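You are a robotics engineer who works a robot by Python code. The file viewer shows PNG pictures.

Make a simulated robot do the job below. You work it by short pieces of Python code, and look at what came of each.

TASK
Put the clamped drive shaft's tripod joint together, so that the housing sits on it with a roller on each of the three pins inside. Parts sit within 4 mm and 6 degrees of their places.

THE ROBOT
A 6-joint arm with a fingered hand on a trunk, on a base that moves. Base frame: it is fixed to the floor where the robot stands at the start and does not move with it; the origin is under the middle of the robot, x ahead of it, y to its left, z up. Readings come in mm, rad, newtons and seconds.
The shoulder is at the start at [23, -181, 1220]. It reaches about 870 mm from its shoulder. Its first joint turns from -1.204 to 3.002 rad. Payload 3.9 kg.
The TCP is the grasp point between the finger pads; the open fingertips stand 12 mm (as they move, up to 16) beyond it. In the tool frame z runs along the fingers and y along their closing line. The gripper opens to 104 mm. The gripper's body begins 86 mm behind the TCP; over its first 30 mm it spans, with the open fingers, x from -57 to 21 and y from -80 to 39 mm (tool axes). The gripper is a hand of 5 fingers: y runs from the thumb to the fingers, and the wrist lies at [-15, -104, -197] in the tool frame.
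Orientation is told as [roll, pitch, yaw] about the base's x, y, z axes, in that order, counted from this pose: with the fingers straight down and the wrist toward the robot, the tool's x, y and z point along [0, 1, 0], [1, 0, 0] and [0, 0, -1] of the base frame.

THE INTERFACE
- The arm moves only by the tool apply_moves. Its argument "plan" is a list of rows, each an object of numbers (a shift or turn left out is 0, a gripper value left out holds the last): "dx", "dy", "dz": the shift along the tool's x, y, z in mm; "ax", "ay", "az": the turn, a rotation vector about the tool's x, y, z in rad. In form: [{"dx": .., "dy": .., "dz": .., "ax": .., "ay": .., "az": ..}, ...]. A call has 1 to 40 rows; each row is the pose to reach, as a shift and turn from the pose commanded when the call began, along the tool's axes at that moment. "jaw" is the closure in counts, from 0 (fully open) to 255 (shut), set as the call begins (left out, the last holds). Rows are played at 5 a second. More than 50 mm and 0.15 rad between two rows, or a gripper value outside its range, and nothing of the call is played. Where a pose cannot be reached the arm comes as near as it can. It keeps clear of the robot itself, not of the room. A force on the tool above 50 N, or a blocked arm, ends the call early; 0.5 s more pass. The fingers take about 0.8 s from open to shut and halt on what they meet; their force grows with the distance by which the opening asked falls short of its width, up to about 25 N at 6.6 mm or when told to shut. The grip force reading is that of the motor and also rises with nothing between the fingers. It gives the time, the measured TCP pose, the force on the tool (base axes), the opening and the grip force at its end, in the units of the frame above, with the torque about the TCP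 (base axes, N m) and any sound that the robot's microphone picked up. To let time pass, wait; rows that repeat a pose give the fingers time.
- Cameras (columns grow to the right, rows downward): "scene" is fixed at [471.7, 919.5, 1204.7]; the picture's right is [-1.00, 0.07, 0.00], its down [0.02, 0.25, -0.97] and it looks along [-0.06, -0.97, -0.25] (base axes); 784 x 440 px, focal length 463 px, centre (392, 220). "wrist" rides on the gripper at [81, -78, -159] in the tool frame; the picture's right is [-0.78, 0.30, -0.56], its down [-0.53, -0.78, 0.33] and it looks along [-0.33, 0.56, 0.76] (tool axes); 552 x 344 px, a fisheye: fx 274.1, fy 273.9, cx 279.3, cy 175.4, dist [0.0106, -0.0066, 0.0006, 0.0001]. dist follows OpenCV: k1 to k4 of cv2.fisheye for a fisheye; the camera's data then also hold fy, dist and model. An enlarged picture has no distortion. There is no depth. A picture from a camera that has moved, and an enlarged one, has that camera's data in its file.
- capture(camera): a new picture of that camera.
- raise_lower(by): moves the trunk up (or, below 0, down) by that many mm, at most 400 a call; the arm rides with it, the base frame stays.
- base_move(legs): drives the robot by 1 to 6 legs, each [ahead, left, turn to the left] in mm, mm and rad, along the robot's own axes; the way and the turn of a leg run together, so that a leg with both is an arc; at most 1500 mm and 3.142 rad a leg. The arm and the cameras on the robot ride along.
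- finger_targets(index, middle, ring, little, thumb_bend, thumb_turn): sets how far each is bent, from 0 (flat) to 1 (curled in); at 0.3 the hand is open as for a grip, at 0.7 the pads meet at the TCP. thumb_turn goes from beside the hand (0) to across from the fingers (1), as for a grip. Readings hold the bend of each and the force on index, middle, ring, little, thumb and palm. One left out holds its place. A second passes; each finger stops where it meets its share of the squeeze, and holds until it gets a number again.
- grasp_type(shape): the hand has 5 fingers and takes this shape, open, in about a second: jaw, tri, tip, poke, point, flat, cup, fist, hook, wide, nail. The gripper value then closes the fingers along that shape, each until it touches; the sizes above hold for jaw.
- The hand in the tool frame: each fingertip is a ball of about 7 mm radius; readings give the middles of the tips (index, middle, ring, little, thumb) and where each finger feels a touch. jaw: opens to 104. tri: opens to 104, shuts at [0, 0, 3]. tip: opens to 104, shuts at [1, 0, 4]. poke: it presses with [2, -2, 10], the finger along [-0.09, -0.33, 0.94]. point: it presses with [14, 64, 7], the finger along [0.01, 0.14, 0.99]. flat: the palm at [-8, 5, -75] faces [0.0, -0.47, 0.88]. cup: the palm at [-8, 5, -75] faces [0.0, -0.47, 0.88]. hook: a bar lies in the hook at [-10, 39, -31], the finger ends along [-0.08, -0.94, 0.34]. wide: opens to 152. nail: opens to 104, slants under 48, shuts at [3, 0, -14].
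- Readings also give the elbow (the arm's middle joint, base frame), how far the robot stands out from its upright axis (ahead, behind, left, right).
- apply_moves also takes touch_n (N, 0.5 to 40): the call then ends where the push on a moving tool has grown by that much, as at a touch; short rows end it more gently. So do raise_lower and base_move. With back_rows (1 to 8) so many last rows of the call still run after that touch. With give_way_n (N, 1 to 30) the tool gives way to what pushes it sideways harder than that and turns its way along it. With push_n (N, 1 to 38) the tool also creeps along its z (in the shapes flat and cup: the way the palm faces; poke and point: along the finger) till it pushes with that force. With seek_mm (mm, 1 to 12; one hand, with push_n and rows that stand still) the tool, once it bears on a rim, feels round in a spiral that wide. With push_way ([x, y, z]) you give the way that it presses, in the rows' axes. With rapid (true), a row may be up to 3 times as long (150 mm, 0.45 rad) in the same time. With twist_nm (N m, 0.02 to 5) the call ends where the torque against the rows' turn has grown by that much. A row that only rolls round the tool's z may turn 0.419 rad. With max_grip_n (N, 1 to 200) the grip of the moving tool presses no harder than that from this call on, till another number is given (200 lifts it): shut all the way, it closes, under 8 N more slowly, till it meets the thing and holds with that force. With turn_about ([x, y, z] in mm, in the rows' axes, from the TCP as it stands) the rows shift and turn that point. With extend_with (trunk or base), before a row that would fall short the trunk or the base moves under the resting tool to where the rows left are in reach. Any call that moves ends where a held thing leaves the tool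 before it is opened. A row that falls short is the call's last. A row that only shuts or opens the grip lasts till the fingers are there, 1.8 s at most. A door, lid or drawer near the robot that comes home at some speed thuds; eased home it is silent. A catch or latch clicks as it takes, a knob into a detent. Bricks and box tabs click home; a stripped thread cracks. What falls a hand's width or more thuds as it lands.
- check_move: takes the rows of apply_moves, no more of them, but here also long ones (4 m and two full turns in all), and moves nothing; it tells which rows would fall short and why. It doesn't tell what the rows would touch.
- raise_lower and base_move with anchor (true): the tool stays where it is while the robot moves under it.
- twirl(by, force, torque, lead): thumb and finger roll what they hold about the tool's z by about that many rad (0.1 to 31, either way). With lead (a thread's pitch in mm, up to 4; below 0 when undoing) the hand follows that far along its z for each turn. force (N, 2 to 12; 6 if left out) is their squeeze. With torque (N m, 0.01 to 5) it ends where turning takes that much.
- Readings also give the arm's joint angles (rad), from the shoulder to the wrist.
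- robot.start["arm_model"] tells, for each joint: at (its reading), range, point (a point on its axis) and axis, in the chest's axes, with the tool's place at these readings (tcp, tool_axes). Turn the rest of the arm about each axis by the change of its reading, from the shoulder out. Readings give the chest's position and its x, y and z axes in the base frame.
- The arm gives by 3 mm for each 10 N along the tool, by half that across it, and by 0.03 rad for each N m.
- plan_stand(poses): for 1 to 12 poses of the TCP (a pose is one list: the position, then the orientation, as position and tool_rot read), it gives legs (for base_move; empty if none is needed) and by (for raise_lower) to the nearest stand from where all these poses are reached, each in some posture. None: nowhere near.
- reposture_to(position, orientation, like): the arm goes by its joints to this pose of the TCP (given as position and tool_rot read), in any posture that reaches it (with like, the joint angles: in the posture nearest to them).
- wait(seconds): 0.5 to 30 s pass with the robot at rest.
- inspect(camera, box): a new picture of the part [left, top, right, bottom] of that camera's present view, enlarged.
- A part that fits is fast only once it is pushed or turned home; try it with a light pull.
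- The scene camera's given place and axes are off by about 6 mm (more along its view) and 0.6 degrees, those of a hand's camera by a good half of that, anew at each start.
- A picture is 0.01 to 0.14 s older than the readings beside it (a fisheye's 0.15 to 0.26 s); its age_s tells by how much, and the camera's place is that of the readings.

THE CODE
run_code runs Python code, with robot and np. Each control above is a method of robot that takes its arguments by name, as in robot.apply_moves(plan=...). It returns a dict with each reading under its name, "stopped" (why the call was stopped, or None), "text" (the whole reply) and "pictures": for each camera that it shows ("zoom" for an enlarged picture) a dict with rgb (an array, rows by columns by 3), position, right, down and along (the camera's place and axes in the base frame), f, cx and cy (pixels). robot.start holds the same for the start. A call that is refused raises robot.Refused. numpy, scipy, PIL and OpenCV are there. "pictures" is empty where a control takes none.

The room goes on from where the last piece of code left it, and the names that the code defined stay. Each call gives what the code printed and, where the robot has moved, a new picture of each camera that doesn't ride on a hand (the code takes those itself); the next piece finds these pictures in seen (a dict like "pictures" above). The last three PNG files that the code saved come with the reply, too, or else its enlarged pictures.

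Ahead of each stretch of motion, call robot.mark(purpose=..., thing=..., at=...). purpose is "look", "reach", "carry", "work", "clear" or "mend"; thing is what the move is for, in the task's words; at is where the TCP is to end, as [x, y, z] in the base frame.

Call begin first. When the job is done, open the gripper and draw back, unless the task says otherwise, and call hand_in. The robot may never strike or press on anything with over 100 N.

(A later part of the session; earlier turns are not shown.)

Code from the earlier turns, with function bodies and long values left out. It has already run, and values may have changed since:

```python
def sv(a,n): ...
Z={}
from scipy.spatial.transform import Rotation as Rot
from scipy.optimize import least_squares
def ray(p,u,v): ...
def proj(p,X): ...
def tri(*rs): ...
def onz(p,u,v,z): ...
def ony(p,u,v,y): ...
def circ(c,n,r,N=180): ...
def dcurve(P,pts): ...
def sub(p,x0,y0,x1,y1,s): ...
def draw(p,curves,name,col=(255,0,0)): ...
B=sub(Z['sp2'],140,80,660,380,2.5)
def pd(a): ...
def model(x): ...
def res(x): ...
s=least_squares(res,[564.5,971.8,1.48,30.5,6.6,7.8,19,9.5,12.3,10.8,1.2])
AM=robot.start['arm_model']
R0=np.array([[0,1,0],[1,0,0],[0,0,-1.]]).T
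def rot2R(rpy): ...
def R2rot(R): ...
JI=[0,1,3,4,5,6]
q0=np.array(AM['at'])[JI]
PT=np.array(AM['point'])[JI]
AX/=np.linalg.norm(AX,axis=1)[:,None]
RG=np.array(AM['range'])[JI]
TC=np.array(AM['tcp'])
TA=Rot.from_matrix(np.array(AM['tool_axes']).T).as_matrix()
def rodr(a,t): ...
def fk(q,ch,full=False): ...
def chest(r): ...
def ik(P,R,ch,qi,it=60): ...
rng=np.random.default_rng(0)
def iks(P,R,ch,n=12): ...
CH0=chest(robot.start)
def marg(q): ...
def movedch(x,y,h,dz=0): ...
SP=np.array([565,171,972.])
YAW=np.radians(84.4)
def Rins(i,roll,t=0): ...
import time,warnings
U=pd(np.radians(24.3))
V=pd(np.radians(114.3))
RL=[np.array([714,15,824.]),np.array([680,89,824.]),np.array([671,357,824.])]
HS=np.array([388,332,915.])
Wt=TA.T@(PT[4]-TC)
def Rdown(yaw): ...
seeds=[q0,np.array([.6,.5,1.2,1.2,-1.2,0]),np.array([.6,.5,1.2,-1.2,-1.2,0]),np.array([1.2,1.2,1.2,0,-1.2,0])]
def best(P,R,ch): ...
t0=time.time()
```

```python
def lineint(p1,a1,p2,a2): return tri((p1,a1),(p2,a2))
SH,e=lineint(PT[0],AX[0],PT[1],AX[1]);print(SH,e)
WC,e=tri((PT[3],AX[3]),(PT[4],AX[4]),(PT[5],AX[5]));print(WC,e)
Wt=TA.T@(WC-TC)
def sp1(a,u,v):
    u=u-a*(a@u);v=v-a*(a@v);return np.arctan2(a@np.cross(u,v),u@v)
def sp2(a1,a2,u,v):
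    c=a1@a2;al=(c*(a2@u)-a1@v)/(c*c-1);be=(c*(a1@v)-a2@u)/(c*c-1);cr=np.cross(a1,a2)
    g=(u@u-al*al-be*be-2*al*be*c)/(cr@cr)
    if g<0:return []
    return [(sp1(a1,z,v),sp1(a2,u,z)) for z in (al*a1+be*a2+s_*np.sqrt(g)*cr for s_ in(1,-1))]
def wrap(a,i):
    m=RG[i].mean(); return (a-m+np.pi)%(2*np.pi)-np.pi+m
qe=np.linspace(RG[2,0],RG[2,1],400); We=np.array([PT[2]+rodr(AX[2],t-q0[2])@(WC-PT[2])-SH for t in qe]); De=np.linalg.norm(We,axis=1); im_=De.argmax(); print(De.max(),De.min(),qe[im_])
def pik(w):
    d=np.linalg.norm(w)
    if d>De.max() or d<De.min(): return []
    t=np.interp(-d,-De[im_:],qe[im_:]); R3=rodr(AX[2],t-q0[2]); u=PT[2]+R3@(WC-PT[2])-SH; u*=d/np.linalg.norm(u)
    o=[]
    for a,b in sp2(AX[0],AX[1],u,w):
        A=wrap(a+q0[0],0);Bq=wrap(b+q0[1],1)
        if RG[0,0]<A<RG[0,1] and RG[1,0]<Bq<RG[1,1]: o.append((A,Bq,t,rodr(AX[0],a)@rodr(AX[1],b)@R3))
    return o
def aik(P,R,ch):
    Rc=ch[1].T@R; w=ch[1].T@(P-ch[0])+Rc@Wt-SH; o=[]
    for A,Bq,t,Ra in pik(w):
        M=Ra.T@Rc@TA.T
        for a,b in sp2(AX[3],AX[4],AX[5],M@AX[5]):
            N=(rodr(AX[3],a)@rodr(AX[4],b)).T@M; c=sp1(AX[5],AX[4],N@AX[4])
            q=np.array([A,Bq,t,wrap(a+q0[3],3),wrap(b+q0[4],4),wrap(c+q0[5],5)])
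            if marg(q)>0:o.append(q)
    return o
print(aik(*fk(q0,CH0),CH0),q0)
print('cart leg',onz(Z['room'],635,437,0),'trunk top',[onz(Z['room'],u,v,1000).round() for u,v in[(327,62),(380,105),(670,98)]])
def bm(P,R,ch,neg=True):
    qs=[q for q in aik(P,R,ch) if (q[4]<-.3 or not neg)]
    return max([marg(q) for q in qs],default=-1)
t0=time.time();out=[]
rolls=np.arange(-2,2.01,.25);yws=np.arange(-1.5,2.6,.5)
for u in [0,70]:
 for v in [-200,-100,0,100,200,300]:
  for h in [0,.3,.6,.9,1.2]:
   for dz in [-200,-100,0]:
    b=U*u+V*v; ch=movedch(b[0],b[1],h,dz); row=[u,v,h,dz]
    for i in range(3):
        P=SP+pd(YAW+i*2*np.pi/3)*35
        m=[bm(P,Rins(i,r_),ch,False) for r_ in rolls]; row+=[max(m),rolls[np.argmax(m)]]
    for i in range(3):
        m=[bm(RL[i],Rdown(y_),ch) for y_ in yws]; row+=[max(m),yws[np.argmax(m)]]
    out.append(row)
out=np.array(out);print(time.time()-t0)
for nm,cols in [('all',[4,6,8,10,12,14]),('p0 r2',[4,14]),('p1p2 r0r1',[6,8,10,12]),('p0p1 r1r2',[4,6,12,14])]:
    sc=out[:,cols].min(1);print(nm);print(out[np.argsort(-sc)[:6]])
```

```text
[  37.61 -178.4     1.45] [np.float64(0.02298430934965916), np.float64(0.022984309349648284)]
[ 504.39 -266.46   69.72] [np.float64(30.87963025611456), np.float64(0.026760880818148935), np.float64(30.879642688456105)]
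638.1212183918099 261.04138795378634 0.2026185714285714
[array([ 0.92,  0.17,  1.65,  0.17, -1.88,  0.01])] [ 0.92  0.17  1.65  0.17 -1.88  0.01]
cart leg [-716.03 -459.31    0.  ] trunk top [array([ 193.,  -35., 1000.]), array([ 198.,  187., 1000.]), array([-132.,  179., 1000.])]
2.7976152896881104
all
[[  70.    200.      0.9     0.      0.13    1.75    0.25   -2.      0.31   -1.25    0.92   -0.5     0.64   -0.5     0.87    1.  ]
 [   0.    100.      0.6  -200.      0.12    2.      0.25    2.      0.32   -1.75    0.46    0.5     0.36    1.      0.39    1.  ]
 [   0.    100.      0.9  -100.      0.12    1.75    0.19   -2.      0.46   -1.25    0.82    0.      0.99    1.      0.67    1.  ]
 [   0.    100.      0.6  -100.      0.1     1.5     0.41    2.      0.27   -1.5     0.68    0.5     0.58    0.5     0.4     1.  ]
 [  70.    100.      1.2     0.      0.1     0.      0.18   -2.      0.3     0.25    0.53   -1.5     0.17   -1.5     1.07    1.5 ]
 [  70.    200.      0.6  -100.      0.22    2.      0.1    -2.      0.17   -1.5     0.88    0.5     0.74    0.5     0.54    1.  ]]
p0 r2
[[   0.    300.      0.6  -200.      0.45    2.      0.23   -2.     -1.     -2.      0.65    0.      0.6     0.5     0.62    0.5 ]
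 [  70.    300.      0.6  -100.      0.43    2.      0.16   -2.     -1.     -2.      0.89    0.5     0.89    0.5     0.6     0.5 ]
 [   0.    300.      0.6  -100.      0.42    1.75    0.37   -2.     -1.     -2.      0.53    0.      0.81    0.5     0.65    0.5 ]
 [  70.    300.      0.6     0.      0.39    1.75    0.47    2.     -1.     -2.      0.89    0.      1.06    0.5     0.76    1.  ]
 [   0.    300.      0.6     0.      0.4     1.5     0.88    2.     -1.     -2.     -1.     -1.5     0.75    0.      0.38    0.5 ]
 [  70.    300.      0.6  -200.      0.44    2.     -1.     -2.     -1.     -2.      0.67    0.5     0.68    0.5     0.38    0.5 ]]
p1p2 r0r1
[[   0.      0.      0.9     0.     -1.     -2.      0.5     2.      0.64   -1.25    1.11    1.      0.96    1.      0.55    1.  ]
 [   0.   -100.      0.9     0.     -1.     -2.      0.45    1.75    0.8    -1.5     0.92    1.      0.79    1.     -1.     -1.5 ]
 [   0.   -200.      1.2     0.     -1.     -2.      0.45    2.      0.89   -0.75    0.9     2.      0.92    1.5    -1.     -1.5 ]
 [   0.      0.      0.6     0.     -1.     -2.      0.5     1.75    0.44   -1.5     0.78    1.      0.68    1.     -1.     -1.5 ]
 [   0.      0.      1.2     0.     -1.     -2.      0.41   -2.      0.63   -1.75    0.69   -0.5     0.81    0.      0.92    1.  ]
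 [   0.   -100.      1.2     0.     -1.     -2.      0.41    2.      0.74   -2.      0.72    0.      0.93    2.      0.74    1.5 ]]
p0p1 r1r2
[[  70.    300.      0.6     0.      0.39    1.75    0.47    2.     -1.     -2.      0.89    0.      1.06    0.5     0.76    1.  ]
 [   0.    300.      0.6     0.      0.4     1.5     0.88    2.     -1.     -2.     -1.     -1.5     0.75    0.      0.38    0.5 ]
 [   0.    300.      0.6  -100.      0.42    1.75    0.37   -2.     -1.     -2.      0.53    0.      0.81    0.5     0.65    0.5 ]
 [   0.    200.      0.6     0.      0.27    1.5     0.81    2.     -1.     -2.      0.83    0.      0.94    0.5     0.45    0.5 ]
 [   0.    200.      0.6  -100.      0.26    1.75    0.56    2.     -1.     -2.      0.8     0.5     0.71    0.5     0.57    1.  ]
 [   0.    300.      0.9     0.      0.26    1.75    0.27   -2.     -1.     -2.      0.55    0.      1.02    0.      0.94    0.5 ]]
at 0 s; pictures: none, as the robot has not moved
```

```python
KK=np.array([[[0,-a[2],a[1]],[a[2],0,-a[0]],[-a[1],a[0],0]] for a in AX]);KK2=KK@KK
def bfk(Q):
    N=len(Q);R=np.tile(np.eye(3),(N,1,1));p=np.zeros((N,3));ps=[];axs=[]
    for i in range(6):
        ps.append(p+R@PT[i]);axs.append(R@AX[i]);t=(Q[:,i]-q0[i])[:,None,None]
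        Ri=np.eye(3)+np.sin(t)*KK[i]+(1-np.cos(t))*KK2[i]
        p=p+(R@(PT[i]-Ri@PT[i])[...,None])[...,0];R=R@Ri
    return p+R@TC,R@TA,np.stack(ps,1),np.stack(axs,1)
def bik(P,R,Q,it=30):
    Q=Q.copy()
    for k in range(it):
        p,Rr,ps,axs=bfk(Q)
        e=np.c_[(P-p)/300,Rot.from_matrix(R@Rr.transpose(0,2,1)).as_rotvec()]
        J=np.concatenate([np.cross(axs,p[:,None]-ps)/300,axs],2).transpose(0,2,1)
        dq=(J.transpose(0,2,1)@np.linalg.solve(J@J.transpose(0,2,1)+2e-3*np.eye(6),e[...,None]))[...,0]
        dq*=np.minimum(1,.5/(np.abs(dq).max(1)+1e-9))[:,None]
        Q=np.clip(Q+dq,RG[:,0],RG[:,1])
    return Q,np.linalg.norm(e,axis=1),np.linalg.svd(J,compute_uv=False)[:,-1]
def bmarg(Q): return np.minimum(Q-RG[:,0],RG[:,1]-Q).min(1)
stands=[(u,v,h,dz) for u in[-80,0,70] for v in[-100,0,100,200,300] for h in[0,.3,.6,.9] for dz in[-100,0,100]]
rolls=np.arange(-2,2.01,.5)
poses=[(SP+pd(YAW+i*2*np.pi/3)*35,Rins(i,r_)) for i in range(3) for r_ in rolls]
SD=np.array([[.6,.5,1.3,0,-1.2,0],[.6,.5,1.3,1.6,-1.2,0],[.6,.5,1.3,-1.6,-1.2,0],[.6,.5,1.3,0,1.,0]])
PP=[];RR=[]
for u,v,h,dz in stands:
    b=U*u+V*v; ch=movedch(b[0],b[1],h,dz)
    for P,R in poses: PP.append(ch[1].T@(P-ch[0]));RR.append(ch[1].T@R)
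PP=np.array(PP);RR=np.array(RR);t0=time.time();RES=[]
for s_ in SD:
    Q,e,sg=bik(PP,RR,np.tile(s_,(len(PP),1))); m=np.where(e<3e-3,np.minimum(bmarg(Q),sg*3),-1); RES.append((Q,m))
print(time.time()-t0)
QQ=np.array([r[0] for r in RES]).reshape(4,len(stands),3,len(rolls),6);MM=np.array([r[1] for r in RES]).reshape(4,len(stands),3,len(rolls))
Mn=np.where(QQ[...,4]<0,MM,-1)
for nm,pins in [('all',[0,1,2]),('0',[0]),('01',[0,1]),('12',[1,2]),('2',[2]),('1',[1])]:
    sc=Mn.max((0,3))[:,pins].min(1);print(nm)
    for k in np.argsort(-sc)[:5]:
        print(stands[k],round(sc[k],2))
        for i in pins:
            a,b=np.unravel_index(Mn[:,k,i].argmax(),(4,len(rolls)));print('     pin',i,Mn[:,k,i].max(0),QQ[a,k,i,b])
```

```text
1.7072639465332031
all
(70, 200, 0.6, -100) 0.2
     pin 0 [-1.   -1.   -1.   -1.   -1.   -1.    0.15  0.26  0.31] [ 0.66 -0.09  1.11 -1.92 -1.67  0.17]
     pin 1 [ 0.34  0.25  0.11 -1.   -1.   -1.   -1.   -1.   -1.  ] [-0.23  0.3   2.13 -1.4  -0.9   2.67]
     pin 2 [ 0.02  0.2   0.1  -1.   -1.   -1.   -1.   -1.   -1.  ] [ 0.75  0.91  0.89  2.24 -1.81  0.27]
(0, 100, 0.6, -100) 0.15
     pin 0 [-1.   -1.   -1.   -1.   -1.   -1.    0.11  0.15 -1.  ] [ 1.12 -0.25  0.38 -1.62 -1.85  0.06]
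     pin 1 [ 0.28  0.08 -1.    0.04 -1.    0.2   0.31  0.17  0.25] [-0.54  1.92  2.13 -0.9  -0.42  0.51]
     pin 2 [-1.    0.28  0.15  0.01 -1.   -1.   -1.   -1.   -1.  ] [ 0.95  0.66  0.82  1.97 -1.73  0.29]
(70, 200, 0.9, 0) 0.14
     pin 0 [-1.   -1.   -1.   -1.   -1.   -1.    0.01  0.14  0.13] [ 0.44  0.2   1.28 -1.38 -1.87 -0.15]
     pin 1 [-1.   -1.    0.19 -1.   -1.   -1.   -1.   -1.   -1.  ] [-0.66  0.68  2.32 -0.74 -1.47 -2.63]
     pin 2 [-1.    0.2   0.29  0.22 -1.   -1.   -1.   -1.   -1.  ] [ 0.05  1.3   0.89  2.58 -1.66  0.26]
(70, 100, 0.6, -100) 0.13
     pin 0 [-1.   -1.   -1.   -1.   -1.   -1.    0.06  0.08  0.13] [ 0.77 -0.27  0.88 -2.04 -1.82  0.24]
     pin 1 [ 0.2 -1.  -1.  -1.  -1.  -1.  -1.  -1.  -1. ] [-0.17 -0.2   2.09 -1.81 -0.65  2.64]
     pin 2 [ 0.39  0.51  0.35  0.   -1.   -1.   -1.   -1.   -1.  ] [ 0.56  0.85  1.32  2.27 -1.5   0.39]
(70, 100, 0.6, 100) 0.13
     pin 0 [-1.   -1.   -1.   -1.   -1.   -1.    0.13 -1.   -1.  ] [ 0.88 -0.27  0.35 -1.3  -1.81  0.02]
     pin 1 [-1.    0.17  0.02 -1.   -1.    0.24  0.28 -1.   -1.  ] [-0.39  0.39  2.24  0.64 -0.54 -2.34]
     pin 2 [-1.   -1.    0.28  0.11 -1.   -1.   -1.   -1.   -1.  ] [ 0.65  0.6   0.83  1.71 -1.72  0.38]
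0
(0, 300, 0.6, 0) 0.45
     pin 0 [-1.   -1.   -1.   -1.   -1.    0.21  0.39  0.45  0.32] [ 0.83  0.07  0.64 -1.48 -1.56  0.09]
(70, 300, 0.6, 100) 0.44
     pin 0 [-1.   -1.   -1.   -1.    0.    0.26  0.39  0.44  0.3 ] [ 0.57  0.05  0.77 -1.48 -1.57  0.22]
(70, 300, 0.6, -100) 0.43
     pin 0 [-1.   -1.   -1.   -1.   -1.   -1.    0.21  0.39  0.43] [ 0.6   0.11  1.2  -1.73 -1.58  0.15]
(0, 300, 0.6, -100) 0.43
     pin 0 [-1.   -1.   -1.   -1.   -1.    0.15  0.3   0.43  0.42] [ 0.88  0.08  0.88 -1.47 -1.58 -0.2 ]
(-80, 300, 0.9, -100) 0.41
     pin 0 [-1.   -1.   -1.   -1.   -1.   -1.    0.34  0.41  0.39] [ 0.94  0.43  0.66 -1.27 -1.59 -0.08]
01
(70, 300, 0.6, 100) 0.44
     pin 0 [-1.   -1.   -1.   -1.    0.    0.26  0.39  0.44  0.3 ] [ 0.57  0.05  0.77 -1.48 -1.57  0.22]
     pin 1 [-1.    0.33  0.3   0.5   0.01 -1.   -1.   -1.    0.08] [-0.48  0.69  2.01 -0.38 -0.83 -2.47]
(0, 300, 0.9, 100) 0.39
     pin 0 [-1.   -1.   -1.   -1.   -1.    0.29  0.36  0.39  0.11] [ 0.58  0.34  0.65 -1.2  -1.62  0.29]
     pin 1 [-1.   -1.    0.47 -1.   -1.   -1.   -1.    0.1   0.49] [-0.66  1.13  1.05 -2.35 -1.3   2.48]
(0, 300, 0.6, 0) 0.35
     pin 0 [-1.   -1.   -1.   -1.   -1.    0.21  0.39  0.45  0.32] [ 0.83  0.07  0.64 -1.48 -1.56  0.09]
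     pin 1 [-1.   -1.   -1.    0.35 -1.   -1.   -1.   -1.   -1.  ] [-0.22  0.84  2.11 -0.05 -1.09 -2.65]
(70, 200, 0.6, -100) 0.31
     pin 0 [-1.   -1.   -1.   -1.   -1.   -1.    0.15  0.26  0.31] [ 0.66 -0.09  1.11 -1.92 -1.67  0.17]
     pin 1 [ 0.34  0.25  0.11 -1.   -1.   -1.   -1.   -1.   -1.  ] [-0.23  0.3   2.13 -1.4  -0.9   2.67]
(0, 200, 0.6, -100) 0.31
     pin 0 [-1.   -1.   -1.   -1.   -1.    0.07  0.2   0.31  0.28] [ 0.95 -0.09  0.75 -1.6  -1.7  -0.13]
     pin 1 [ 0.36  0.46  0.34  0.02  0.12 -1.   -1.   -1.   -1.  ] [ 0.09  0.1   2.05 -1.02 -1.    2.54]
12
(0, 0, 0.9, 0) 0.61
     pin 1 [ 0.07 -1.   -1.   -1.    0.14  0.18  0.14  0.2   0.61] [-0.4   0.86  1.9  -2.1  -0.48  1.65]
     pin 2 [ 0.36  0.49  0.64  0.33 -1.   -1.   -1.   -1.   -1.  ] [ 0.37  0.96  1.27  2.1  -1.36  0.7 ]
(70, 0, 0.9, 100) 0.57
     pin 1 [-1.   -1.    0.08  0.02  0.09  0.21  0.23  0.57  0.29] [-0.57  0.72  1.93 -2.26 -0.3   1.26]
     pin 2 [ 0.33  0.41  0.67  0.57  0.15 -1.   -1.   -1.   -1.  ] [ 0.07  0.93  1.36  2.19 -1.21  0.49]
(70, 100, 0.9, 100) 0.46
     pin 1 [-1.   -1.    0.21  0.3   0.23  0.25  0.18  0.3   0.46] [-0.69  0.9   1.68 -2.34 -0.92  1.94]
     pin 2 [-1.    0.38  0.53  0.43  0.06 -1.   -1.   -1.   -1.  ] [ 0.1   1.03  1.05  2.33 -1.44  0.29]
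(70, 0, 0.9, 0) 0.45
     pin 1 [ 0.01 -1.   -1.   -1.   -1.    0.    0.07  0.33  0.45] [-0.6   0.84  2.06 -2.04 -0.6   1.49]
     pin 2 [ 0.05  0.14  0.38  0.6   0.16 -1.   -1.   -1.   -1.  ] [ 0.12  1.17  1.6   2.14 -1.34  1.23]
(-80, -100, 0.9, 0) 0.42
     pin 1 [ 0.01 -1.   -1.    0.04  0.13  0.26  0.43  0.47  0.38] [ 0.06  0.13  2.04  0.35 -0.53 -1.81]
     pin 2 [-1.    0.2   0.42  0.1  -1.   -1.   -1.   -1.   -1.  ] [ 0.87  0.6   0.82  1.63 -1.51  0.65]
2
(70, -100, 0.9, 100) 0.87
     pin 2 [ 0.42  0.64  0.87  0.56  0.16 -1.   -1.   -1.   -1.  ] [ 0.15  0.71  1.52  1.88 -1.14  0.71]
(70, -100, 0.6, -100) 0.75
     pin 2 [ 0.75  0.7   0.42  0.07 -1.   -1.   -1.   -1.   -1.  ] [ 0.55  0.38  1.51  2.08 -1.26  0.04]
(70, -100, 0.9, 0) 0.74
     pin 2 [ 0.28  0.53  0.74  0.59  0.13 -1.   -1.   -1.   -1.  ] [ 0.13  0.93  1.77  1.99 -1.03  0.94]
(0, -100, 0.9, -100) 0.72
     pin 2 [ 0.39  0.68  0.72  0.3  -1.   -1.   -1.   -1.   -1.  ] [ 0.5   0.87  1.6   1.89 -1.28  1.12]
(0, -100, 0.9, 0) 0.72
     pin 2 [ 0.46  0.71  0.72  0.37 -1.   -1.   -1.   -1.   -1.  ] [ 0.43  0.75  1.44  1.84 -1.29  0.89]
1
(-80, 200, 0.3, -100) 0.72
     pin 1 [ 0.18  0.13  0.07  0.13 -1.    0.19  0.55  0.72  0.62] [ 0.53  0.36  1.79  1.28 -0.95 -2.25]
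(70, 300, 0, -100) 0.7
     pin 1 [ 0.16 -1.   -1.    0.05  0.14  0.13  0.47  0.62  0.7 ] [ 0.4   0.48  1.81  1.96 -0.87 -2.27]
(0, 300, 0, -100) 0.69
     pin 1 [ 0.08 -1.   -1.    0.04  0.17  0.01  0.35  0.56  0.69] [ 0.59  0.29  1.56  1.81 -0.98 -2.31]
(-80, 100, 0.9, 0) 0.63
     pin 1 [ 0.   -1.   -1.    0.12  0.36  0.04 -1.   -1.    0.63] [-0.4   1.17  1.6  -2.14 -0.7   2.06]
(0, 0, 0.9, 0) 0.61
     pin 1 [ 0.07 -1.   -1.   -1.    0.14  0.18  0.14  0.2   0.61] [-0.4   0.86  1.9  -2.1  -0.48  1.65]
at 0 s; pictures: none, as the robot has not moved
```

```python
TZ=818
HSPH=np.array([[-15,10,-75,42],[-15,-25,-110,45],[-15,-68,-150,48],[-15,-104,-197,55],[81,-78,-159,30],[50,-75,-155,28],[5,-45,-70,22],[-45,35,-45,20]],float)
def spheres(Q,ch):
    p,R,ps,axs=bfk(Q); o=[];rad=[]
    for s_ in HSPH: o.append(p+R@s_[:3]);rad.append(s_[3])
    w=p+R@HSPH[3,:3]; w4=ps[:,3]+axs[:,3]*((w-ps[:,3])*axs[:,3]).sum(1)[:,None]; el=ps[:,2]
    for t in [0,.25,.5,.75,1]: o.append(w4*(1-t)+el*t);rad.append(45 if t<.7 else 62)
    for t in [.3,.6]: o.append(el*(1-t)+SH*t);rad.append(50)
    X=np.stack(o,1); return X,np.array(rad)
def clear(Q,ch,housing=True,det=False):
    Xc,rad=spheres(Q,ch); X=Xc@ch[1].T+ch[0]
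    def box(d): d=np.stack(d,-1); return np.linalg.norm(np.maximum(d,0),axis=-1)+np.minimum(d.max(-1),0)
    u=X@U;v=X@V
    ds=[box([np.abs(u-606)-218,np.abs(v+70)-362,X[...,2]-TZ])]
    r=np.linalg.norm(X[...,:2]-SP[:2],axis=-1)
    ds+=[box([r-45,X[...,2]-930]),box([r-33,X[...,2]-988])]
    if housing:
        r=np.linalg.norm(X[...,:2]-HS[:2],axis=-1); ds+=[box([r-42,X[...,2]-885]),box([r-14,X[...,2]-940])]
    ds+=[box([np.abs(Xc[...,0]-20)-210,np.abs(Xc[...,1])-210,Xc[...,2]+200])]
    D=np.stack(ds,-1)-rad[None,:,None]
    return D if det else D.min((1,2))
stands=[(u,v,h,dz) for u in[-80,0,60] for v in[-100,0,100,200,300,380] for h in[0,.3,.45,.6,.9] for dz in[-100,0,100]]
rolls=np.radians(np.arange(-180,180,22.5))
poses=[(SP+pd(YAW+i*2*np.pi/3)*35,Rins(i,r_)) for i in range(3) for r_ in rolls]
SD=np.array([[.6,.5,1.3,a,b,c] for a in(-1.6,0,1.6) for b in(-1.2,.8) for c in(-1.5,1.5)])
PP=[];RR=[];CHS=[]
for u,v,h,dz in stands:
    b=U*u+V*v; ch=movedch(b[0],b[1],h,dz);CHS.append(ch)
    for P,R in poses: PP.append(ch[1].T@(P-ch[0]));RR.append(ch[1].T@R)
PP=np.array(PP);RR=np.array(RR);t0=time.time();RES=[]
for s_ in SD:
    Q,e,sg=bik(PP,RR,np.tile(s_,(len(PP),1)),25); m=np.where(e<3e-3,np.minimum(bmarg(Q),sg*3),-1); RES.append((Q,m))
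QQ=np.array([r[0] for r in RES]).reshape(len(SD),len(stands),3,len(rolls),6);MM=np.array([r[1] for r in RES]).reshape(QQ.shape[:-1])
CL=np.stack([clear(QQ[:,k].reshape(-1,6),CHS[k]).reshape(len(SD),3,-1) for k in range(len(stands))],1)
print(time.time()-t0)
Mn=np.where((QQ[...,4]<0)&(CL>10),MM,-1)
for nm,pins in [('all',[0,1,2]),('0',[0]),('01',[0,1]),('12',[1,2])]:
    sc=Mn.max((0,3))[:,pins].min(1);print(nm)
    for k in np.argsort(-sc)[:6]:
        print(stands[k],round(sc[k],2))
        for i in pins:
            a,b=np.unravel_index(Mn[:,k,i].argmax(),(len(SD),len(rolls)));print('     pin',i,np.degrees(rolls[b]),round(Mn[a,k,i,b],2),QQ[a,k,i,b],CL[a,k,i,b].round(),np.degrees(rolls[Mn[:,k,i].max(0)>.25]))
```

```text
13.331994533538818
all
(60, 0, 0.9, 100) 0.06
     pin 0 67.5 0.06 [ 0.93 -0.16  0.23 -1.2  -1.95  0.29] 31.0 []
     pin 1 90.0 0.52 [-0.53  0.73  1.9  -2.34 -0.33  1.41] 27.0 [ 90.  112.5]
     pin 2 -45.0 0.69 [ 0.15  0.91  1.35  2.03 -1.31  0.75] 15.0 [-112.5  -90.   -67.5  -45.   -22.5]
(60, 100, 0.6, 0) 0.06
     pin 0 45.0 0.06 [ 0.92 -0.28  0.65 -1.26 -1.95 -0.46] 24.0 []
     pin 1 90.0 0.37 [-0.39  1.12  2.04 -2.38 -0.21  1.79] 35.0 [ 90.  112.5 135.  157.5]
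     pin 2 -67.5 0.36 [ 0.6   0.72  1.13  1.96 -1.65  0.5 ] 16.0 [-90.  -67.5]
(60, 100, 0.6, 100) 0.04
     pin 0 67.5 0.04 [ 0.99 -0.27  0.07 -1.34 -1.78  0.3 ] 36.0 []
     pin 1 90.0 0.04 [-0.35  0.8   1.96  2.82 -0.22  2.61] 35.0 []
     pin 2 -45.0 0.21 [ 0.74  0.57  0.77  1.54 -1.79  0.54] 15.0 []
(0, 100, 0.9, 0) 0.03
     pin 0 45.0 0.03 [ 0.94  0.06  0.66 -1.04 -1.98 -0.45] 33.0 []
     pin 1 135.0 0.55 [-0.6   1.07  1.74 -2.   -1.01  2.09] 12.0 [135.]
     pin 2 -67.5 0.43 [ 0.43  1.04  0.9   2.26 -1.58  0.32] 16.0 [-90.  -67.5 -45. ]
(60, 200, 0.6, 0) 0.0
     pin 0 22.5 0.0 [ 0.93 -0.09  0.76 -1.   -2.01 -0.87] 30.0 []
     pin 1 135.0 0.51 [-0.46  1.07  1.69 -2.35 -0.91  2.47] 12.0 [112.5 135.  157.5]
     pin 2 -45.0 0.0 [ 1.21  0.7   0.21  1.28 -2.01  0.32] 15.0 []
(60, 300, 0.45, 100) -1.0
     pin 0 45.0 0.32 [ 0.86 -0.08  0.48 -1.17 -1.57 -0.37] 16.0 [45.]
     pin 1 22.5 0.49 [-0.33  0.86  2.02  0.65 -0.53 -2.51] 35.0 [-135.     0.    22.5   45. ]
     pin 2 -180.0 -1.0 [ 0.83  0.46  0.08 -2.86 -2.01 -0.45] -53.0 []
0
(0, 380, 0.6, 0) 0.52
     pin 0 67.5 0.52 [ 0.86  0.2   0.67 -1.2  -1.48 -0.26] 16.0 [45.  67.5]
(0, 380, 0.9, 100) 0.48
     pin 0 67.5 0.48 [ 0.54  0.49  0.72 -0.9  -1.52 -0.05] 24.0 [22.5 45.  67.5]
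(60, 380, 0.45, 100) 0.44
     pin 0 45.0 0.44 [ 0.86  0.05  0.48 -1.11 -1.46 -0.42] 17.0 [45.]
(0, 300, 0.6, 0) 0.42
     pin 0 67.5 0.42 [ 0.88  0.07  0.66 -1.29 -1.59 -0.23] 11.0 [45.  67.5]
(60, 380, 0.45, 0) 0.39
     pin 0 45.0 0.39 [ 0.85  0.06  0.83 -1.09 -1.62 -0.72] 14.0 [22.5 45. ]
(0, 380, 0.45, -100) 0.38
     pin 0 45.0 0.38 [ 1.23  0.05  0.41 -1.11 -1.59 -0.69] 32.0 [45.]
01
(0, 380, 0.9, 100) 0.48
     pin 0 67.5 0.48 [ 0.54  0.49  0.72 -0.9  -1.52 -0.05] 24.0 [22.5 45.  67.5]
     pin 1 -112.5 0.59 [-0.54  0.82  1.23 -1.33 -1.22 -2.41] 31.0 [-135.  -112.5  -90.   -67.5   90.   112.5]
(60, 380, 0.45, 100) 0.44
     pin 0 45.0 0.44 [ 0.86  0.05  0.48 -1.11 -1.46 -0.42] 17.0 [45.]
     pin 1 -112.5 0.53 [-0.13  0.55  1.25 -1.91 -0.8  -2.47] 31.0 [-135.  -112.5  -90.   -67.5  -22.5    0.    22.5   45. ]
(0, 380, 0.45, -100) 0.38
     pin 0 45.0 0.38 [ 1.23  0.05  0.41 -1.11 -1.59 -0.69] 32.0 [45.]
     pin 1 -45.0 0.46 [-0.55  1.8   2.05  0.02 -0.95 -2.  ] 15.0 [-67.5 -45.  -22.5]
(60, 380, 0.6, 100) 0.37
     pin 0 22.5 0.37 [ 0.87  0.21  0.52 -0.8  -1.63 -0.78] 22.0 [22.5]
     pin 1 -45.0 0.61 [-0.54  0.89  1.79 -0.59 -0.76 -2.27] 15.0 [-135.  -112.5  -90.   -67.5  -45. ]
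(0, 300, 0.6, 0) 0.35
     pin 0 67.5 0.42 [ 0.88  0.07  0.66 -1.29 -1.59 -0.23] 11.0 [45.  67.5]
     pin 1 -22.5 0.35 [-0.27  0.95  2.12  0.03 -1.04 -2.48] 20.0 [-22.5 112.5]
(0, 300, 0.9, 100) 0.32
     pin 0 45.0 0.32 [ 0.68  0.37  0.7  -0.79 -1.68 -0.4 ] 21.0 [22.5 45. ]
     pin 1 -67.5 0.55 [-0.61  0.81  1.73 -0.81 -1.15 -2.33] 16.0 [-135.  -112.5  -90.   -67.5  -45.   112.5]
12
(0, 0, 0.9, 0) 0.61
     pin 1 135.0 0.61 [-0.34  0.7   1.83 -2.26 -0.64  1.99] 12.0 [ 90.  112.5 135. ]
     pin 2 -67.5 0.66 [ 0.35  0.96  1.24  2.2  -1.32  0.49] 16.0 [-112.5  -90.   -67.5  -45. ]
(60, 0, 0.9, 100) 0.52
     pin 1 90.0 0.52 [-0.53  0.73  1.9  -2.34 -0.33  1.41] 27.0 [ 90.  112.5]
     pin 2 -45.0 0.69 [ 0.15  0.91  1.35  2.03 -1.31  0.75] 15.0 [-112.5  -90.   -67.5  -45.   -22.5]
(60, 100, 0.9, 100) 0.48
     pin 1 112.5 0.48 [-0.67  0.92  1.67 -2.33 -0.89  1.92] 19.0 [ 22.5  90.  112.5 135.  157.5]
     pin 2 -45.0 0.5 [ 0.17  1.02  1.05  2.16 -1.51  0.54] 15.0 [-90.  -67.5 -45.  -22.5]
(60, 0, 0.9, 0) 0.47
     pin 1 112.5 0.47 [-0.58  0.86  2.05 -2.01 -0.57  1.46] 19.0 [ 90.  112.5]
     pin 2 -45.0 0.59 [ 0.07  1.18  1.57  2.27 -1.18  0.89] 15.0 [-67.5 -45.  -22.5]
(0, 0, 0.9, -100) 0.46
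     pin 1 135.0 0.46 [-0.36  0.92  2.05 -1.74 -0.64  1.61] 12.0 [135.]
     pin 2 -67.5 0.54 [ 0.35  1.14  1.42  2.33 -1.24  0.67] 16.0 [-90.  -67.5 -45. ]
(60, 100, 0.6, -100) 0.45
     pin 1 135.0 0.45 [-0.35  1.03  2.06 -2.04 -0.56  2.05] 12.0 [112.5 135. ]
     pin 2 -90.0 0.48 [ 0.61  0.81  1.24  2.26 -1.53  0.32] 22.0 [-112.5  -90.   -67.5]
at 0 s; pictures: none, as the robot has not moved
```

```python
robot.mark(purpose='reach',thing='first roller',at=[714,15,828])
r=robot.grasp_type(shape='tri');print(r['text']);last=r
r=robot.inspect(camera='scene',box=[265,100,345,170]); z=r['pictures']['zoom']; Z['hand1']=z; sv(z['rgb'],'hand1.png')
r=robot.inspect(camera='wrist',box=[190,110,400,330]); z=r['pictures']['zoom']; Z['hand1w']=z; sv(z['rgb'],'hand1w.png')
```

```text
clock: 0.9
position: [599.0, -288.1, 1065.3]
tool_rot: [0.0, 0.002, 0.0]
contact_force: [0.6, -0.1, 0.1]
wrist_torque: [0.01, 0.01, -0.02]
gripper_width: 102.2
finger_force: 0.2
shape: tri
bend: [0.31, 0.3, 0.94, 0.92, 0.3, 0.97]
finger forces: [0.0, 0.0, 0.0, 0.0, 0.0, 0.0]
fingertips: [[9.5, 57.9, 2.8], [-9.1, 59.1, 4.0], [-25.0, -7.1, -53.1], [-37.3, -9.7, -54.5], [0.0, -58.8, 1.9]]
joint angles: [0.927, 0.171, 0.0, 1.646, 0.175, -1.878, 0.014]
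elbow: [291.6, -237.6, 1035.4]
trunk travel left (down, up): [-325.0, 132.0]
robot x, y, heading: [3.5, -1.1, -0.005]
stands out: [675.0, 284.0, 284.0, 351.0]
chest position: [-15.2, -3.9, 1220.5]
chest axes: [[0.9988, 0.0001, -0.0493], [0.0, 1.0, 0.0024], [0.0493, -0.0024, 0.9988]]
at 1 s; pictures: scene, hand1.png, hand1w.png
```

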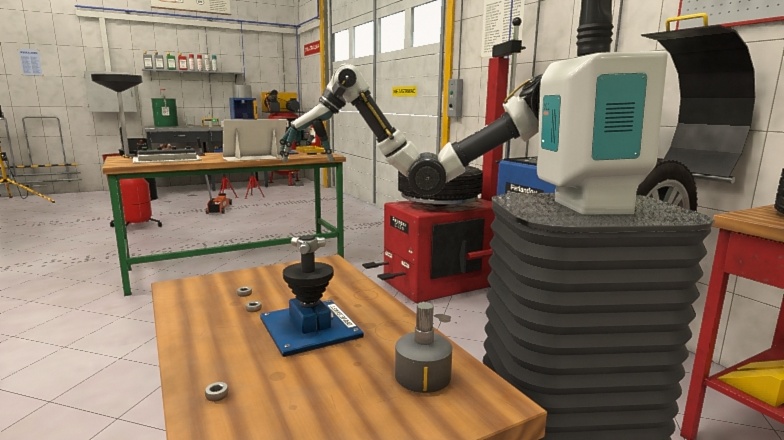

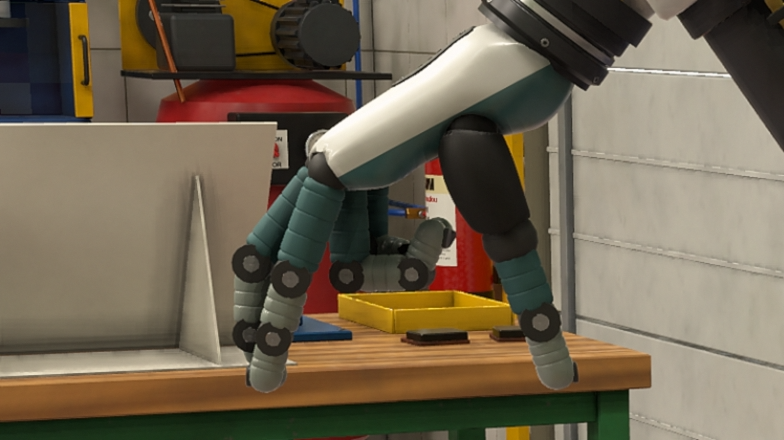

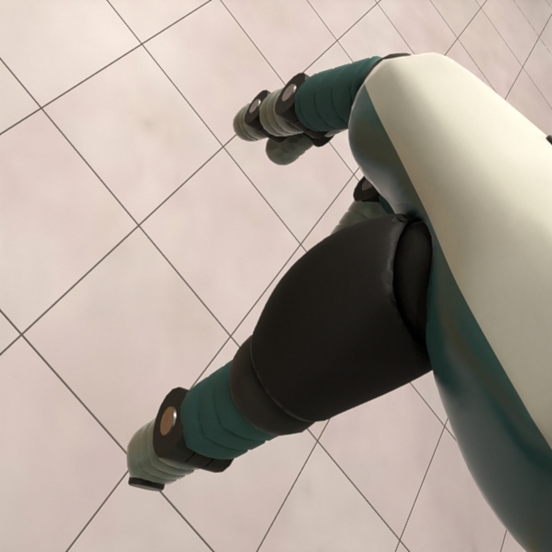

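```python
HSPH[-1]=[-38,15,-42,20]
stands=[(u,v,h,dz) for u in[-80,0,60] for v in[-100,0,100,200,300,380] for h in[0,.2,.4,.6,.8] for dz in[-100,0,100]]
CHS=[movedch(*(U*u+V*v)[:2],h,dz) for u,v,h,dz in stands]
def cands(poses,SD,mm=.28,alt=None,housing=True):
    PP=[];RR=[];idx=[];P2=[]
    for k,ch in enumerate(CHS):
        for j,(P,R,par) in enumerate(poses):
            PP.append(ch[1].T@(P-ch[0]));RR.append(ch[1].T@R);idx.append((k,par));P2.append(ch[1].T@(P-alt*R[:,2]-ch[0]))
    PP=np.array(PP);RR=np.array(RR);idx=np.array(idx);P2=np.array(P2);o=[]
    for s_ in SD:
        Q,e,sg=bik(PP,RR,np.tile(s_,(len(PP),1)),25); m=np.where(e<3e-3,np.minimum(bmarg(Q),sg*3),-1); ok=(m>mm)&(Q[:,4]<-.4)
        if not ok.any(): continue
        Q2,e2,sg2=bik(P2[ok],RR[ok],Q[ok],12); m2=np.where(e2<3e-3,np.minimum(bmarg(Q2),sg2*3),-1)
        o.append(np.c_[idx[ok],np.minimum(m[ok],m2),Q[ok]][m2>mm*.8])
    o=np.vstack(o); _,ii=np.unique(np.c_[o[:,:2],(o[:,3:]*2).round()],axis=0,return_index=True); o=o[ii]
    cl=np.zeros(len(o))
    for k in np.unique(o[:,0]).astype(int): s_=o[:,0]==k; cl[s_]=clear(o[s_,3:],CHS[k],housing)
    return o[cl>8]
t0=time.time()
SD=np.array([[.6,.5,1.3,a,-1.2,c] for a in(-1.6,0,1.6) for c in(-1.8,0,1.8)])
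CI=[cands([(SP+pd(YAW+i*2*np.pi/3)*25,Rins(i,np.radians(d)),d) for d in np.arange(-180,180,15)],SD,alt=40) for i in range(3)]
SD2=np.array([[.6,.5,1.3,0,-1.2,0],[.6,.5,1.3,1,-1.2,-1.5],[.6,.5,1.3,-1,-1.2,1.5],[0,.8,1.3,-1,-1.2,-1.5],[0,.8,1.3,1,-1.2,1.5]])
CP=[cands([(RL[i]+[0,0,4],Rdown(np.radians(d)),d) for d in np.arange(-180,180,20)],SD2,alt=60) for i in range(3)]
print([len(c) for c in CI+CP],time.time()-t0)
ST=np.array(stands,float)
def bcost(a,b):
    d=a[:,None]-b[None]; mv=np.hypot(d[...,0],d[...,1])/150+np.abs(d[...,2])*2; return mv+.8*(mv>0)+np.abs(d[...,3])/150+.6*(np.abs(d[...,3])>0)
BC=bcost(ST,ST)
import itertools
def chain(seq,qs,st):
    k0=bcost(np.array([st],float),ST)[0]; c=k0[seq[0][:,0].astype(int)]+np.linalg.norm(seq[0][:,3:]-qs,axis=1)-np.minimum(seq[0][:,2],.5)*2; bp=[]
    for a,b in zip(seq[:-1],seq[1:]):
        D=c[:,None]+BC[a[:,0].astype(int)][:,b[:,0].astype(int)]+np.linalg.norm(a[:,None,3:]-b[None,:,3:],axis=2)
        bp.append(D.argmin(0)); c=D.min(0)-np.minimum(b[:,2],.5)*2
    j=c.argmin();path=[j]
    for b in bp[::-1]: j=b[j];path.append(j)
    return c.min(),[s_[j] for s_,j in zip(seq,path[::-1])]
allr=[]
for pins in [(2,1,0),(1,2,0)]:
    for rs in [(0,1,2),(1,0,2),(0,2,1)]:
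        seq=[x for a,b in zip(rs,pins) for x in (CP[a],CI[b])]
        c,p_=chain(seq,q0,(0,0,0,0));print(pins,rs,round(c,2))
        for x in p_: print('   ',stands[int(x[0])],x[1:])
```

```text
[13, 227, 20, 327, 112, 134] 19.319551706314087
(2, 1, 0) (0, 1, 2) 12.96
    (60, 0, 0.6, 0) [60.    0.57  0.42  0.55  1.52  0.83 -1.32 -0.46]
    (60, 0, 0.6, 0) [-120.      0.25    0.61    0.47    0.97    2.27   -1.59   -0.4 ]
    (60, 0, 0.6, 0) [80.    0.39  0.53  0.39  1.47  0.83 -1.5  -0.76]
    (-80, 100, 0.6, 0) [60.    0.4   0.2   0.41  1.98  0.75 -0.86 -2.26]
    (60, 200, 0.6, 0) [60.    0.57  0.83  0.17  0.99  0.46 -1.23 -0.57]
    (0, 300, 0.6, 0) [60.    0.4   0.89  0.08  0.69 -1.21 -1.61 -0.37]
(2, 1, 0) (1, 0, 2) 12.83
    (60, 0, 0.6, 0) [80.    0.39  0.53  0.39  1.47  0.83 -1.5  -0.76]
    (60, 0, 0.6, 0) [-120.      0.25    0.61    0.47    0.97    2.27   -1.59   -0.4 ]
    (60, 0, 0.6, 0) [80.    0.44  0.54  0.56  1.35  1.02 -1.46 -0.87]
    (-80, 100, 0.6, 0) [75.    0.43  0.16  0.47  1.95  0.97 -0.65 -2.18]
    (60, 200, 0.6, 0) [60.    0.57  0.83  0.17  0.99  0.46 -1.23 -0.57]
    (0, 300, 0.6, 0) [60.    0.4   0.89  0.08  0.69 -1.21 -1.61 -0.37]
(2, 1, 0) (0, 2, 1) 14.53
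    (60, 0, 0.6, 0) [60.    0.57  0.42  0.55  1.52  0.83 -1.32 -0.46]
    (60, 0, 0.6, 0) [-120.      0.25    0.61    0.47    0.97    2.27   -1.59   -0.4 ]
    (0, 100, 0.8, 0) [60.    0.51  0.97  0.22  0.72  0.41 -1.06 -0.47]
    (0, 100, 0.8, 100) [45.    0.36 -0.37  0.6   2.08  0.21 -0.48 -1.88]
    (0, 100, 0.8, 100) [60.    0.65  0.42  0.68  1.03  1.03 -0.99 -0.71]
    (0, 300, 0.8, 100) [45.    0.23  0.78  0.28  0.58 -0.89 -1.62 -0.39]
(1, 2, 0) (0, 1, 2) 14.52
    (0, 0, 0.6, 0) [60.    0.58  0.68  0.45  1.17  0.75 -1.3  -0.63]
    (-80, 100, 0.6, 0) [75.    0.43  0.16  0.47  1.95  0.97 -0.65 -2.18]
    (60, 0, 0.6, 0) [80.    0.39  0.53  0.39  1.47  0.83 -1.5  -0.76]
    (60, 0, 0.6, 0) [-120.      0.25    0.61    0.47    0.97    2.27   -1.59   -0.4 ]
    (60, 200, 0.6, 0) [60.    0.57  0.83  0.17  0.99  0.46 -1.23 -0.57]
    (0, 300, 0.6, 0) [60.    0.4   0.89  0.08  0.69 -1.21 -1.61 -0.37]
(1, 2, 0) (1, 0, 2) 14.32
    (0, 0, 0.6, 0) [80.    0.44  0.78  0.32  1.08  0.76 -1.44 -0.92]
    (-80, 100, 0.6, 0) [75.    0.43  0.16  0.47  1.95  0.97 -0.65 -2.18]
    (60, 0, 0.6, 0) [80.    0.44  0.54  0.56  1.35  1.02 -1.46 -0.87]
    (60, 0, 0.6, 0) [-120.      0.25    0.61    0.47    0.97    2.27   -1.59   -0.4 ]
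    (60, 200, 0.6, 0) [60.    0.57  0.83  0.17  0.99  0.46 -1.23 -0.57]
    (0, 300, 0.6, 0) [60.    0.4   0.89  0.08  0.69 -1.21 -1.61 -0.37]
(1, 2, 0) (0, 2, 1) 16.02
    (0, 0, 0.6, 0) [60.    0.58  0.68  0.45  1.17  0.75 -1.3  -0.63]
    (-80, 100, 0.6, 0) [75.    0.43  0.16  0.47  1.95  0.97 -0.65 -2.18]
    (60, 100, 0.6, 0) [80.    0.44  1.01  0.04  0.7   0.51 -1.23 -0.89]
    (60, 0, 0.6, 0) [-120.      0.25    0.61    0.47    0.97    2.27   -1.59   -0.4 ]
    (60, 0, 0.6, 0) [80.    0.39  0.53  0.39  1.47  0.83 -1.5  -0.76]
    (0, 300, 0.6, 0) [60.    0.4   0.89  0.08  0.69 -1.21 -1.61 -0.37]
at 1 s; pictures: none, as the robot has not moved
```

```python
HSPH[-1]=[-38,15,-46,14]
stands=[(u,v,h,0) for u in[-120,-80,-40,0,50] for v in[-50,0,50,100,150,200,250,300,350] for h in[.3,.45,.6,.75,.9]]
CHS=[movedch(*(U*u+V*v)[:2],h,dz) for u,v,h,dz in stands]
t0=time.time()
CI=[cands([(SP+pd(YAW+i*2*np.pi/3)*25,Rins(i,np.radians(d)),d) for d in np.arange(-180,180,15)],SD,alt=40) for i in range(3)]
CP=[cands([(RL[i]+[0,0,4],Rdown(np.radians(d)),d) for d in np.arange(-60,180,15)],SD2,alt=60) for i in range(3)]
print([len(c) for c in CI+CP],time.time()-t0)
ST=np.array(stands,float);BC=bcost(ST,ST)
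for pins in [(2,1,0),(1,2,0)]:
    for rs in [(0,1,2),(1,0,2)]:
        seq=[x for a,b in zip(rs,pins) for x in (CP[a],CI[b])]
        c,p_=chain(seq,q0,(0,0,0,0));print(pins,rs,round(c,2))
        for x in p_: print('   ',stands[int(x[0])],x[1:])
for i in (2,0):
    c=CI[i]
    for x in c[np.argsort(-c[:,2])[:25]]: print(i,stands[int(x[0])],x[1:])
```

```text
[13, 316, 103, 479, 260, 244] 16.223922967910767
(2, 1, 0) (0, 1, 2) 11.32
    (-40, 0, 0.9, 0) [30.    0.72  0.26  0.83  1.41  0.63 -1.04  0.29]
    (-40, 0, 0.9, 0) [-60.     0.33   0.57   0.84   1.06   1.96  -1.48   0.63]
    (-40, 0, 0.9, 0) [60.    0.75  0.41  0.73  1.36  0.88 -1.15 -0.32]
    (-40, 0, 0.9, 0) [75.    0.26 -0.23  0.58  2.17  0.16 -0.42 -1.37]
    (-40, 300, 0.9, 0) [15.    0.43  0.89  0.53  0.62  0.18 -0.91  0.27]
    (-40, 300, 0.9, 0) [60.    0.32  0.76  0.42  0.8  -0.95 -1.69 -0.38]
(2, 1, 0) (1, 0, 2) 11.16
    (-40, 0, 0.9, 0) [45.    0.75  0.36  0.69  1.43  0.65 -1.13  0.03]
    (-40, 0, 0.9, 0) [-60.     0.33   0.57   0.84   1.06   1.96  -1.48   0.63]
    (-40, 0, 0.9, 0) [45.    0.67  0.28  0.88  1.35  0.89 -1.02 -0.07]
    (-40, 0, 0.9, 0) [75.    0.26 -0.23  0.58  2.17  0.16 -0.42 -1.37]
    (-40, 300, 0.9, 0) [15.    0.43  0.89  0.53  0.62  0.18 -0.91  0.27]
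    (-40, 300, 0.9, 0) [60.    0.32  0.76  0.42  0.8  -0.95 -1.69 -0.38]
(1, 2, 0) (0, 1, 2) 11.26
    (-40, 0, 0.9, 0) [45.    0.67  0.28  0.88  1.35  0.89 -1.02 -0.07]
    (-40, 0, 0.9, 0) [75.    0.26 -0.23  0.58  2.17  0.16 -0.42 -1.37]
    (-40, 0, 0.9, 0) [60.    0.75  0.41  0.73  1.36  0.88 -1.15 -0.32]
    (-40, 0, 0.9, 0) [-60.     0.33   0.57   0.84   1.06   1.96  -1.48   0.63]
    (-40, 300, 0.9, 0) [15.    0.43  0.89  0.53  0.62  0.18 -0.91  0.27]
    (-40, 300, 0.9, 0) [60.    0.32  0.76  0.42  0.8  -0.95 -1.69 -0.38]
(1, 2, 0) (1, 0, 2) 10.94
    (-40, 0, 0.9, 0) [45.    0.75  0.36  0.69  1.43  0.65 -1.13  0.03]
    (-40, 0, 0.9, 0) [75.    0.26 -0.23  0.58  2.17  0.16 -0.42 -1.37]
    (-40, 0, 0.9, 0) [45.    0.67  0.28  0.88  1.35  0.89 -1.02 -0.07]
    (-40, 0, 0.9, 0) [-60.     0.33   0.57   0.84   1.06   1.96  -1.48   0.63]
    (-40, 300, 0.9, 0) [15.    0.43  0.89  0.53  0.62  0.18 -0.91  0.27]
    (-40, 300, 0.9, 0) [60.    0.32  0.76  0.42  0.8  -0.95 -1.69 -0.38]
2 (50, -50, 0.9, 0) [-45.     0.71   0.18   1.     1.66   2.02  -1.2    1.09]
2 (50, -50, 0.75, 0) [-75.     0.69   0.35   0.68   1.53   1.98  -1.23   0.56]
2 (0, -50, 0.9, 0) [-75.     0.68   0.34   0.86   1.35   2.16  -1.19   0.43]
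2 (50, -50, 0.75, 0) [-90.     0.68   0.35   0.67   1.44   2.14  -1.22   0.21]
2 (50, -50, 0.9, 0) [-60.     0.64   0.12   1.02   1.64   2.17  -1.05   0.75]
2 (0, -50, 0.9, 0) [-60.     0.63   0.36   0.86   1.41   2.    -1.26   0.77]
2 (50, 0, 0.9, 0) [-45.     0.63   0.11   1.14   1.57   2.21  -1.2    0.93]
2 (50, 0, 0.75, 0) [-75.     0.61   0.33   0.8    1.45   2.12  -1.28   0.47]
2 (50, -50, 0.75, 0) [-60.     0.6    0.38   0.68   1.58   1.83  -1.33   0.88]
2 (50, 0, 0.75, 0) [-90.     0.59   0.34   0.77   1.35   2.27  -1.28   0.14]
2 (0, 0, 0.9, 0) [-75.     0.58   0.32   0.95   1.25   2.28  -1.27   0.34]
2 (50, -50, 0.75, 0) [-105.      0.56    0.39    0.63    1.3     2.29   -1.28   -0.12]
2 (50, 0, 0.75, 0) [-60.     0.55   0.35   0.8    1.5    1.97  -1.35   0.78]
2 (0, -50, 0.9, 0) [-90.     0.55   0.36   0.82   1.25   2.31  -1.21   0.09]
2 (0, 0, 0.9, 0) [-60.     0.55   0.33   0.96   1.31   2.13  -1.31   0.66]
2 (50, -50, 0.6, 0) [-90.     0.54   0.53   0.42   1.33   1.91  -1.38   0.26]
2 (0, -50, 0.75, 0) [-75.     0.54   0.56   0.59   1.26   1.88  -1.37   0.5 ]
2 (0, -50, 0.75, 0) [-90.     0.53   0.57   0.58   1.15   2.04  -1.36   0.17]
2 (50, -50, 0.6, 0) [-75.     0.52   0.52   0.43   1.42   1.75  -1.42   0.59]
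2 (50, -50, 0.9, 0) [-30.     0.51   0.28   0.94   1.64   1.9   -1.42   1.37]
2 (50, 50, 0.75, 0) [-75.     0.5    0.33   0.89   1.33   2.23  -1.35   0.37]
2 (50, 50, 0.9, 0) [-45.     0.5    0.05   1.24   1.45   2.36  -1.26   0.78]
2 (0, -50, 0.9, 0) [-45.     0.5    0.42   0.84   1.42   1.86  -1.41   1.06]
2 (50, -50, 0.6, 0) [-105.      0.49    0.56    0.41    1.19    2.06   -1.42   -0.07]
2 (50, 0, 0.9, 0) [-60.     0.48   0.05   1.15   1.54   2.38  -1.09   0.59]
0 (0, 350, 0.6, 0) [60.    0.45  0.87  0.17  0.7  -1.15 -1.55 -0.4 ]
0 (0, 300, 0.6, 0) [60.    0.4   0.89  0.08  0.69 -1.21 -1.61 -0.37]
0 (-40, 350, 0.9, 0) [60.    0.38  0.73  0.51  0.8  -0.87 -1.63 -0.39]
0 (50, 350, 0.45, 0) [45.    0.36  0.87  0.02  0.8  -1.12 -1.63 -0.7 ]
0 (-40, 350, 0.9, 0) [45.    0.33  0.82  0.51  0.71 -0.77 -1.68 -0.6 ]
0 (-40, 300, 0.9, 0) [60.    0.32  0.76  0.42  0.8  -0.95 -1.69 -0.38]
0 (0, 350, 0.75, 0) [45.    0.3   0.8   0.35  0.84 -0.88 -1.71 -0.67]
0 (0, 350, 0.6, 0) [45.    0.3   0.96  0.17  0.6  -1.02 -1.61 -0.6 ]
0 (50, 350, 0.45, 0) [30.    0.29  0.97  0.03  0.66 -1.   -1.72 -0.87]
0 (0, 250, 0.6, 0) [60.    0.28  0.91 -0.    0.64 -1.26 -1.67 -0.33]
0 (50, 300, 0.45, 0) [45.    0.28  0.87 -0.07  0.79 -1.18 -1.69 -0.67]
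0 (0, 300, 0.6, 0) [45.    0.24  0.97  0.09  0.6  -1.07 -1.67 -0.57]
0 (-40, 350, 0.75, 0) [60.    0.23  0.92  0.33  0.56 -1.06 -1.53 -0.33]
at 1 s; pictures: none, as the robot has not moved
```

```python
robot.mark(purpose='reach',thing='first roller',at=[698,106,1065])
r=robot.base_move(legs=[[40,-17,0.63]]);print(r['text']);last=r
def snap(n,cam='wrist',box=None,save=True):
    if box is None: p=robot.capture(camera=cam)['pictures'][cam]
    else: p=robot.inspect(camera=cam,box=[float(b) for b in box])['pictures']['zoom']
    p=dict(p);p['cam']=cam;p['state']=last;Z[n]=p
    if save: sv(p['rgb'],n+'.png')
    return p
w=snap('w1')
def zoomat(n,cam,X,half,save=True):
    p=robot.capture(camera=cam)['pictures'][cam]; c=proj(p,X)[0]; H,Wd=p['rgb'].shape[:2]
    hw=half*(784/440 if cam=='scene' else 1)
    return snap(n,cam,[max(0,c[0]-hw),max(0,c[1]-half),min(Wd,c[0]+hw),min(H,c[1]+half)],save)
zoomat('w1sp','wrist',SP,45);zoomat('w1r','wrist',(RL[0]+RL[1])/2,48)
```

```text
clock: 3.1
position: [695.5, 118.5, 1064.8]
tool_rot: [0.002, 0.002, 0.632]
contact_force: [0.1, 0.1, -0.2]
wrist_torque: [0.02, 0.01, -0.03]
gripper_width: 102.2
finger_force: 0.1
shape: tri
bend: [0.31, 0.3, 0.95, 0.96, 0.3, 0.97]
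finger forces: [0.0, 0.0, 0.1, 0.0, 0.0, 0.1]
fingertips: [[9.5, 57.9, 2.8], [-9.1, 59.1, 4.0], [-24.8, -6.7, -55.1], [-36.9, -9.0, -61.8], [0.4, -61.0, 2.1]]
joint angles: [0.925, 0.173, 0.0, 1.651, 0.175, -1.88, 0.014]
elbow: [418.6, -24.5, 1032.4]
trunk travel left (down, up): [-325.0, 132.0]
robot x, y, heading: [42.4, -5.1, 0.634]
stands out: [674.0, 319.0, 284.0, 351.0]
chest position: [32.4, -15.2, 1220.6]
chest axes: [[0.8055, 0.5906, -0.0488], [-0.5912, 0.8065, 0.0027], [0.0409, 0.0267, 0.9988]]
at 3 s; pictures: scene, w1.png, w1sp.png, w1r.png
```

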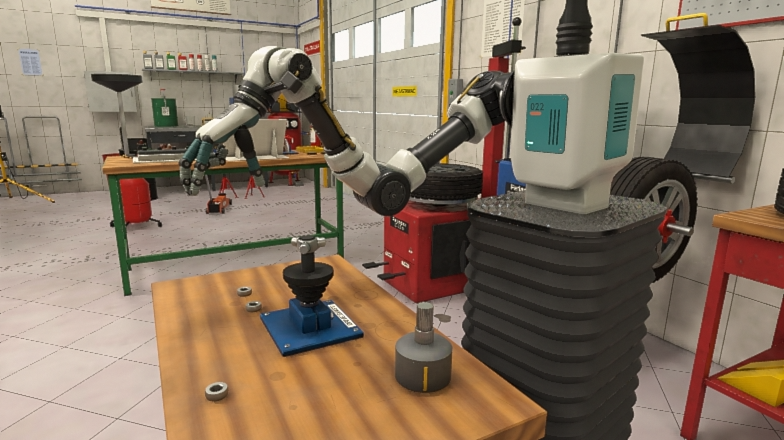

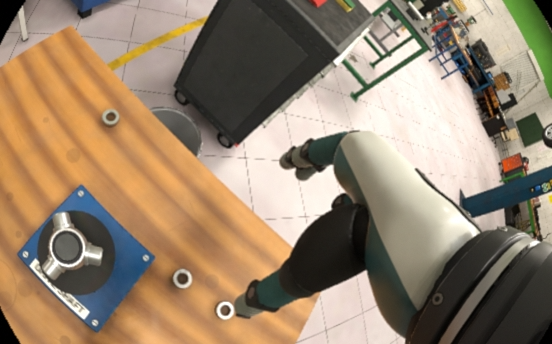

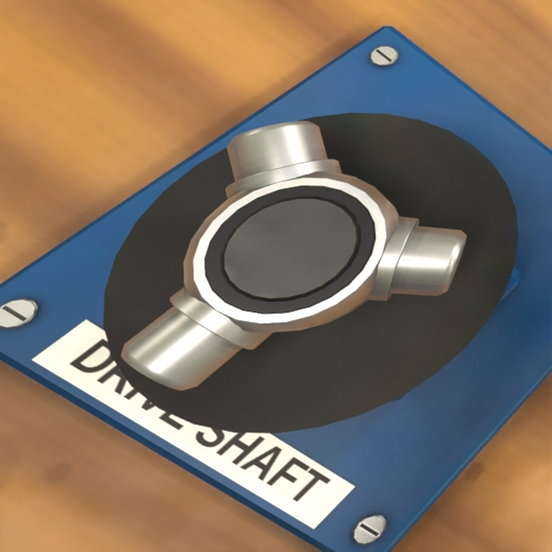

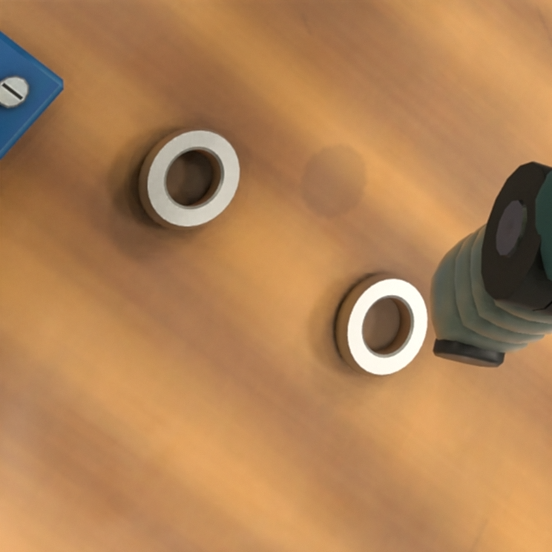

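```python
zoomat('w1r3','wrist',RL[2],30);
zoomat('s1h','scene',np.array(last['position']),26)
zoomat('w1sp2','wrist',SP,29)
print(last['position'],last['tool_rot'],Z['w1']['position'])
```

```text
[695.5, 118.5, 1064.8] [0.002, 0.002, 0.632] [ 586.   136.  1224.3]
at 3 s; pictures: w1r3.png, s1h.png, w1sp2.png
```

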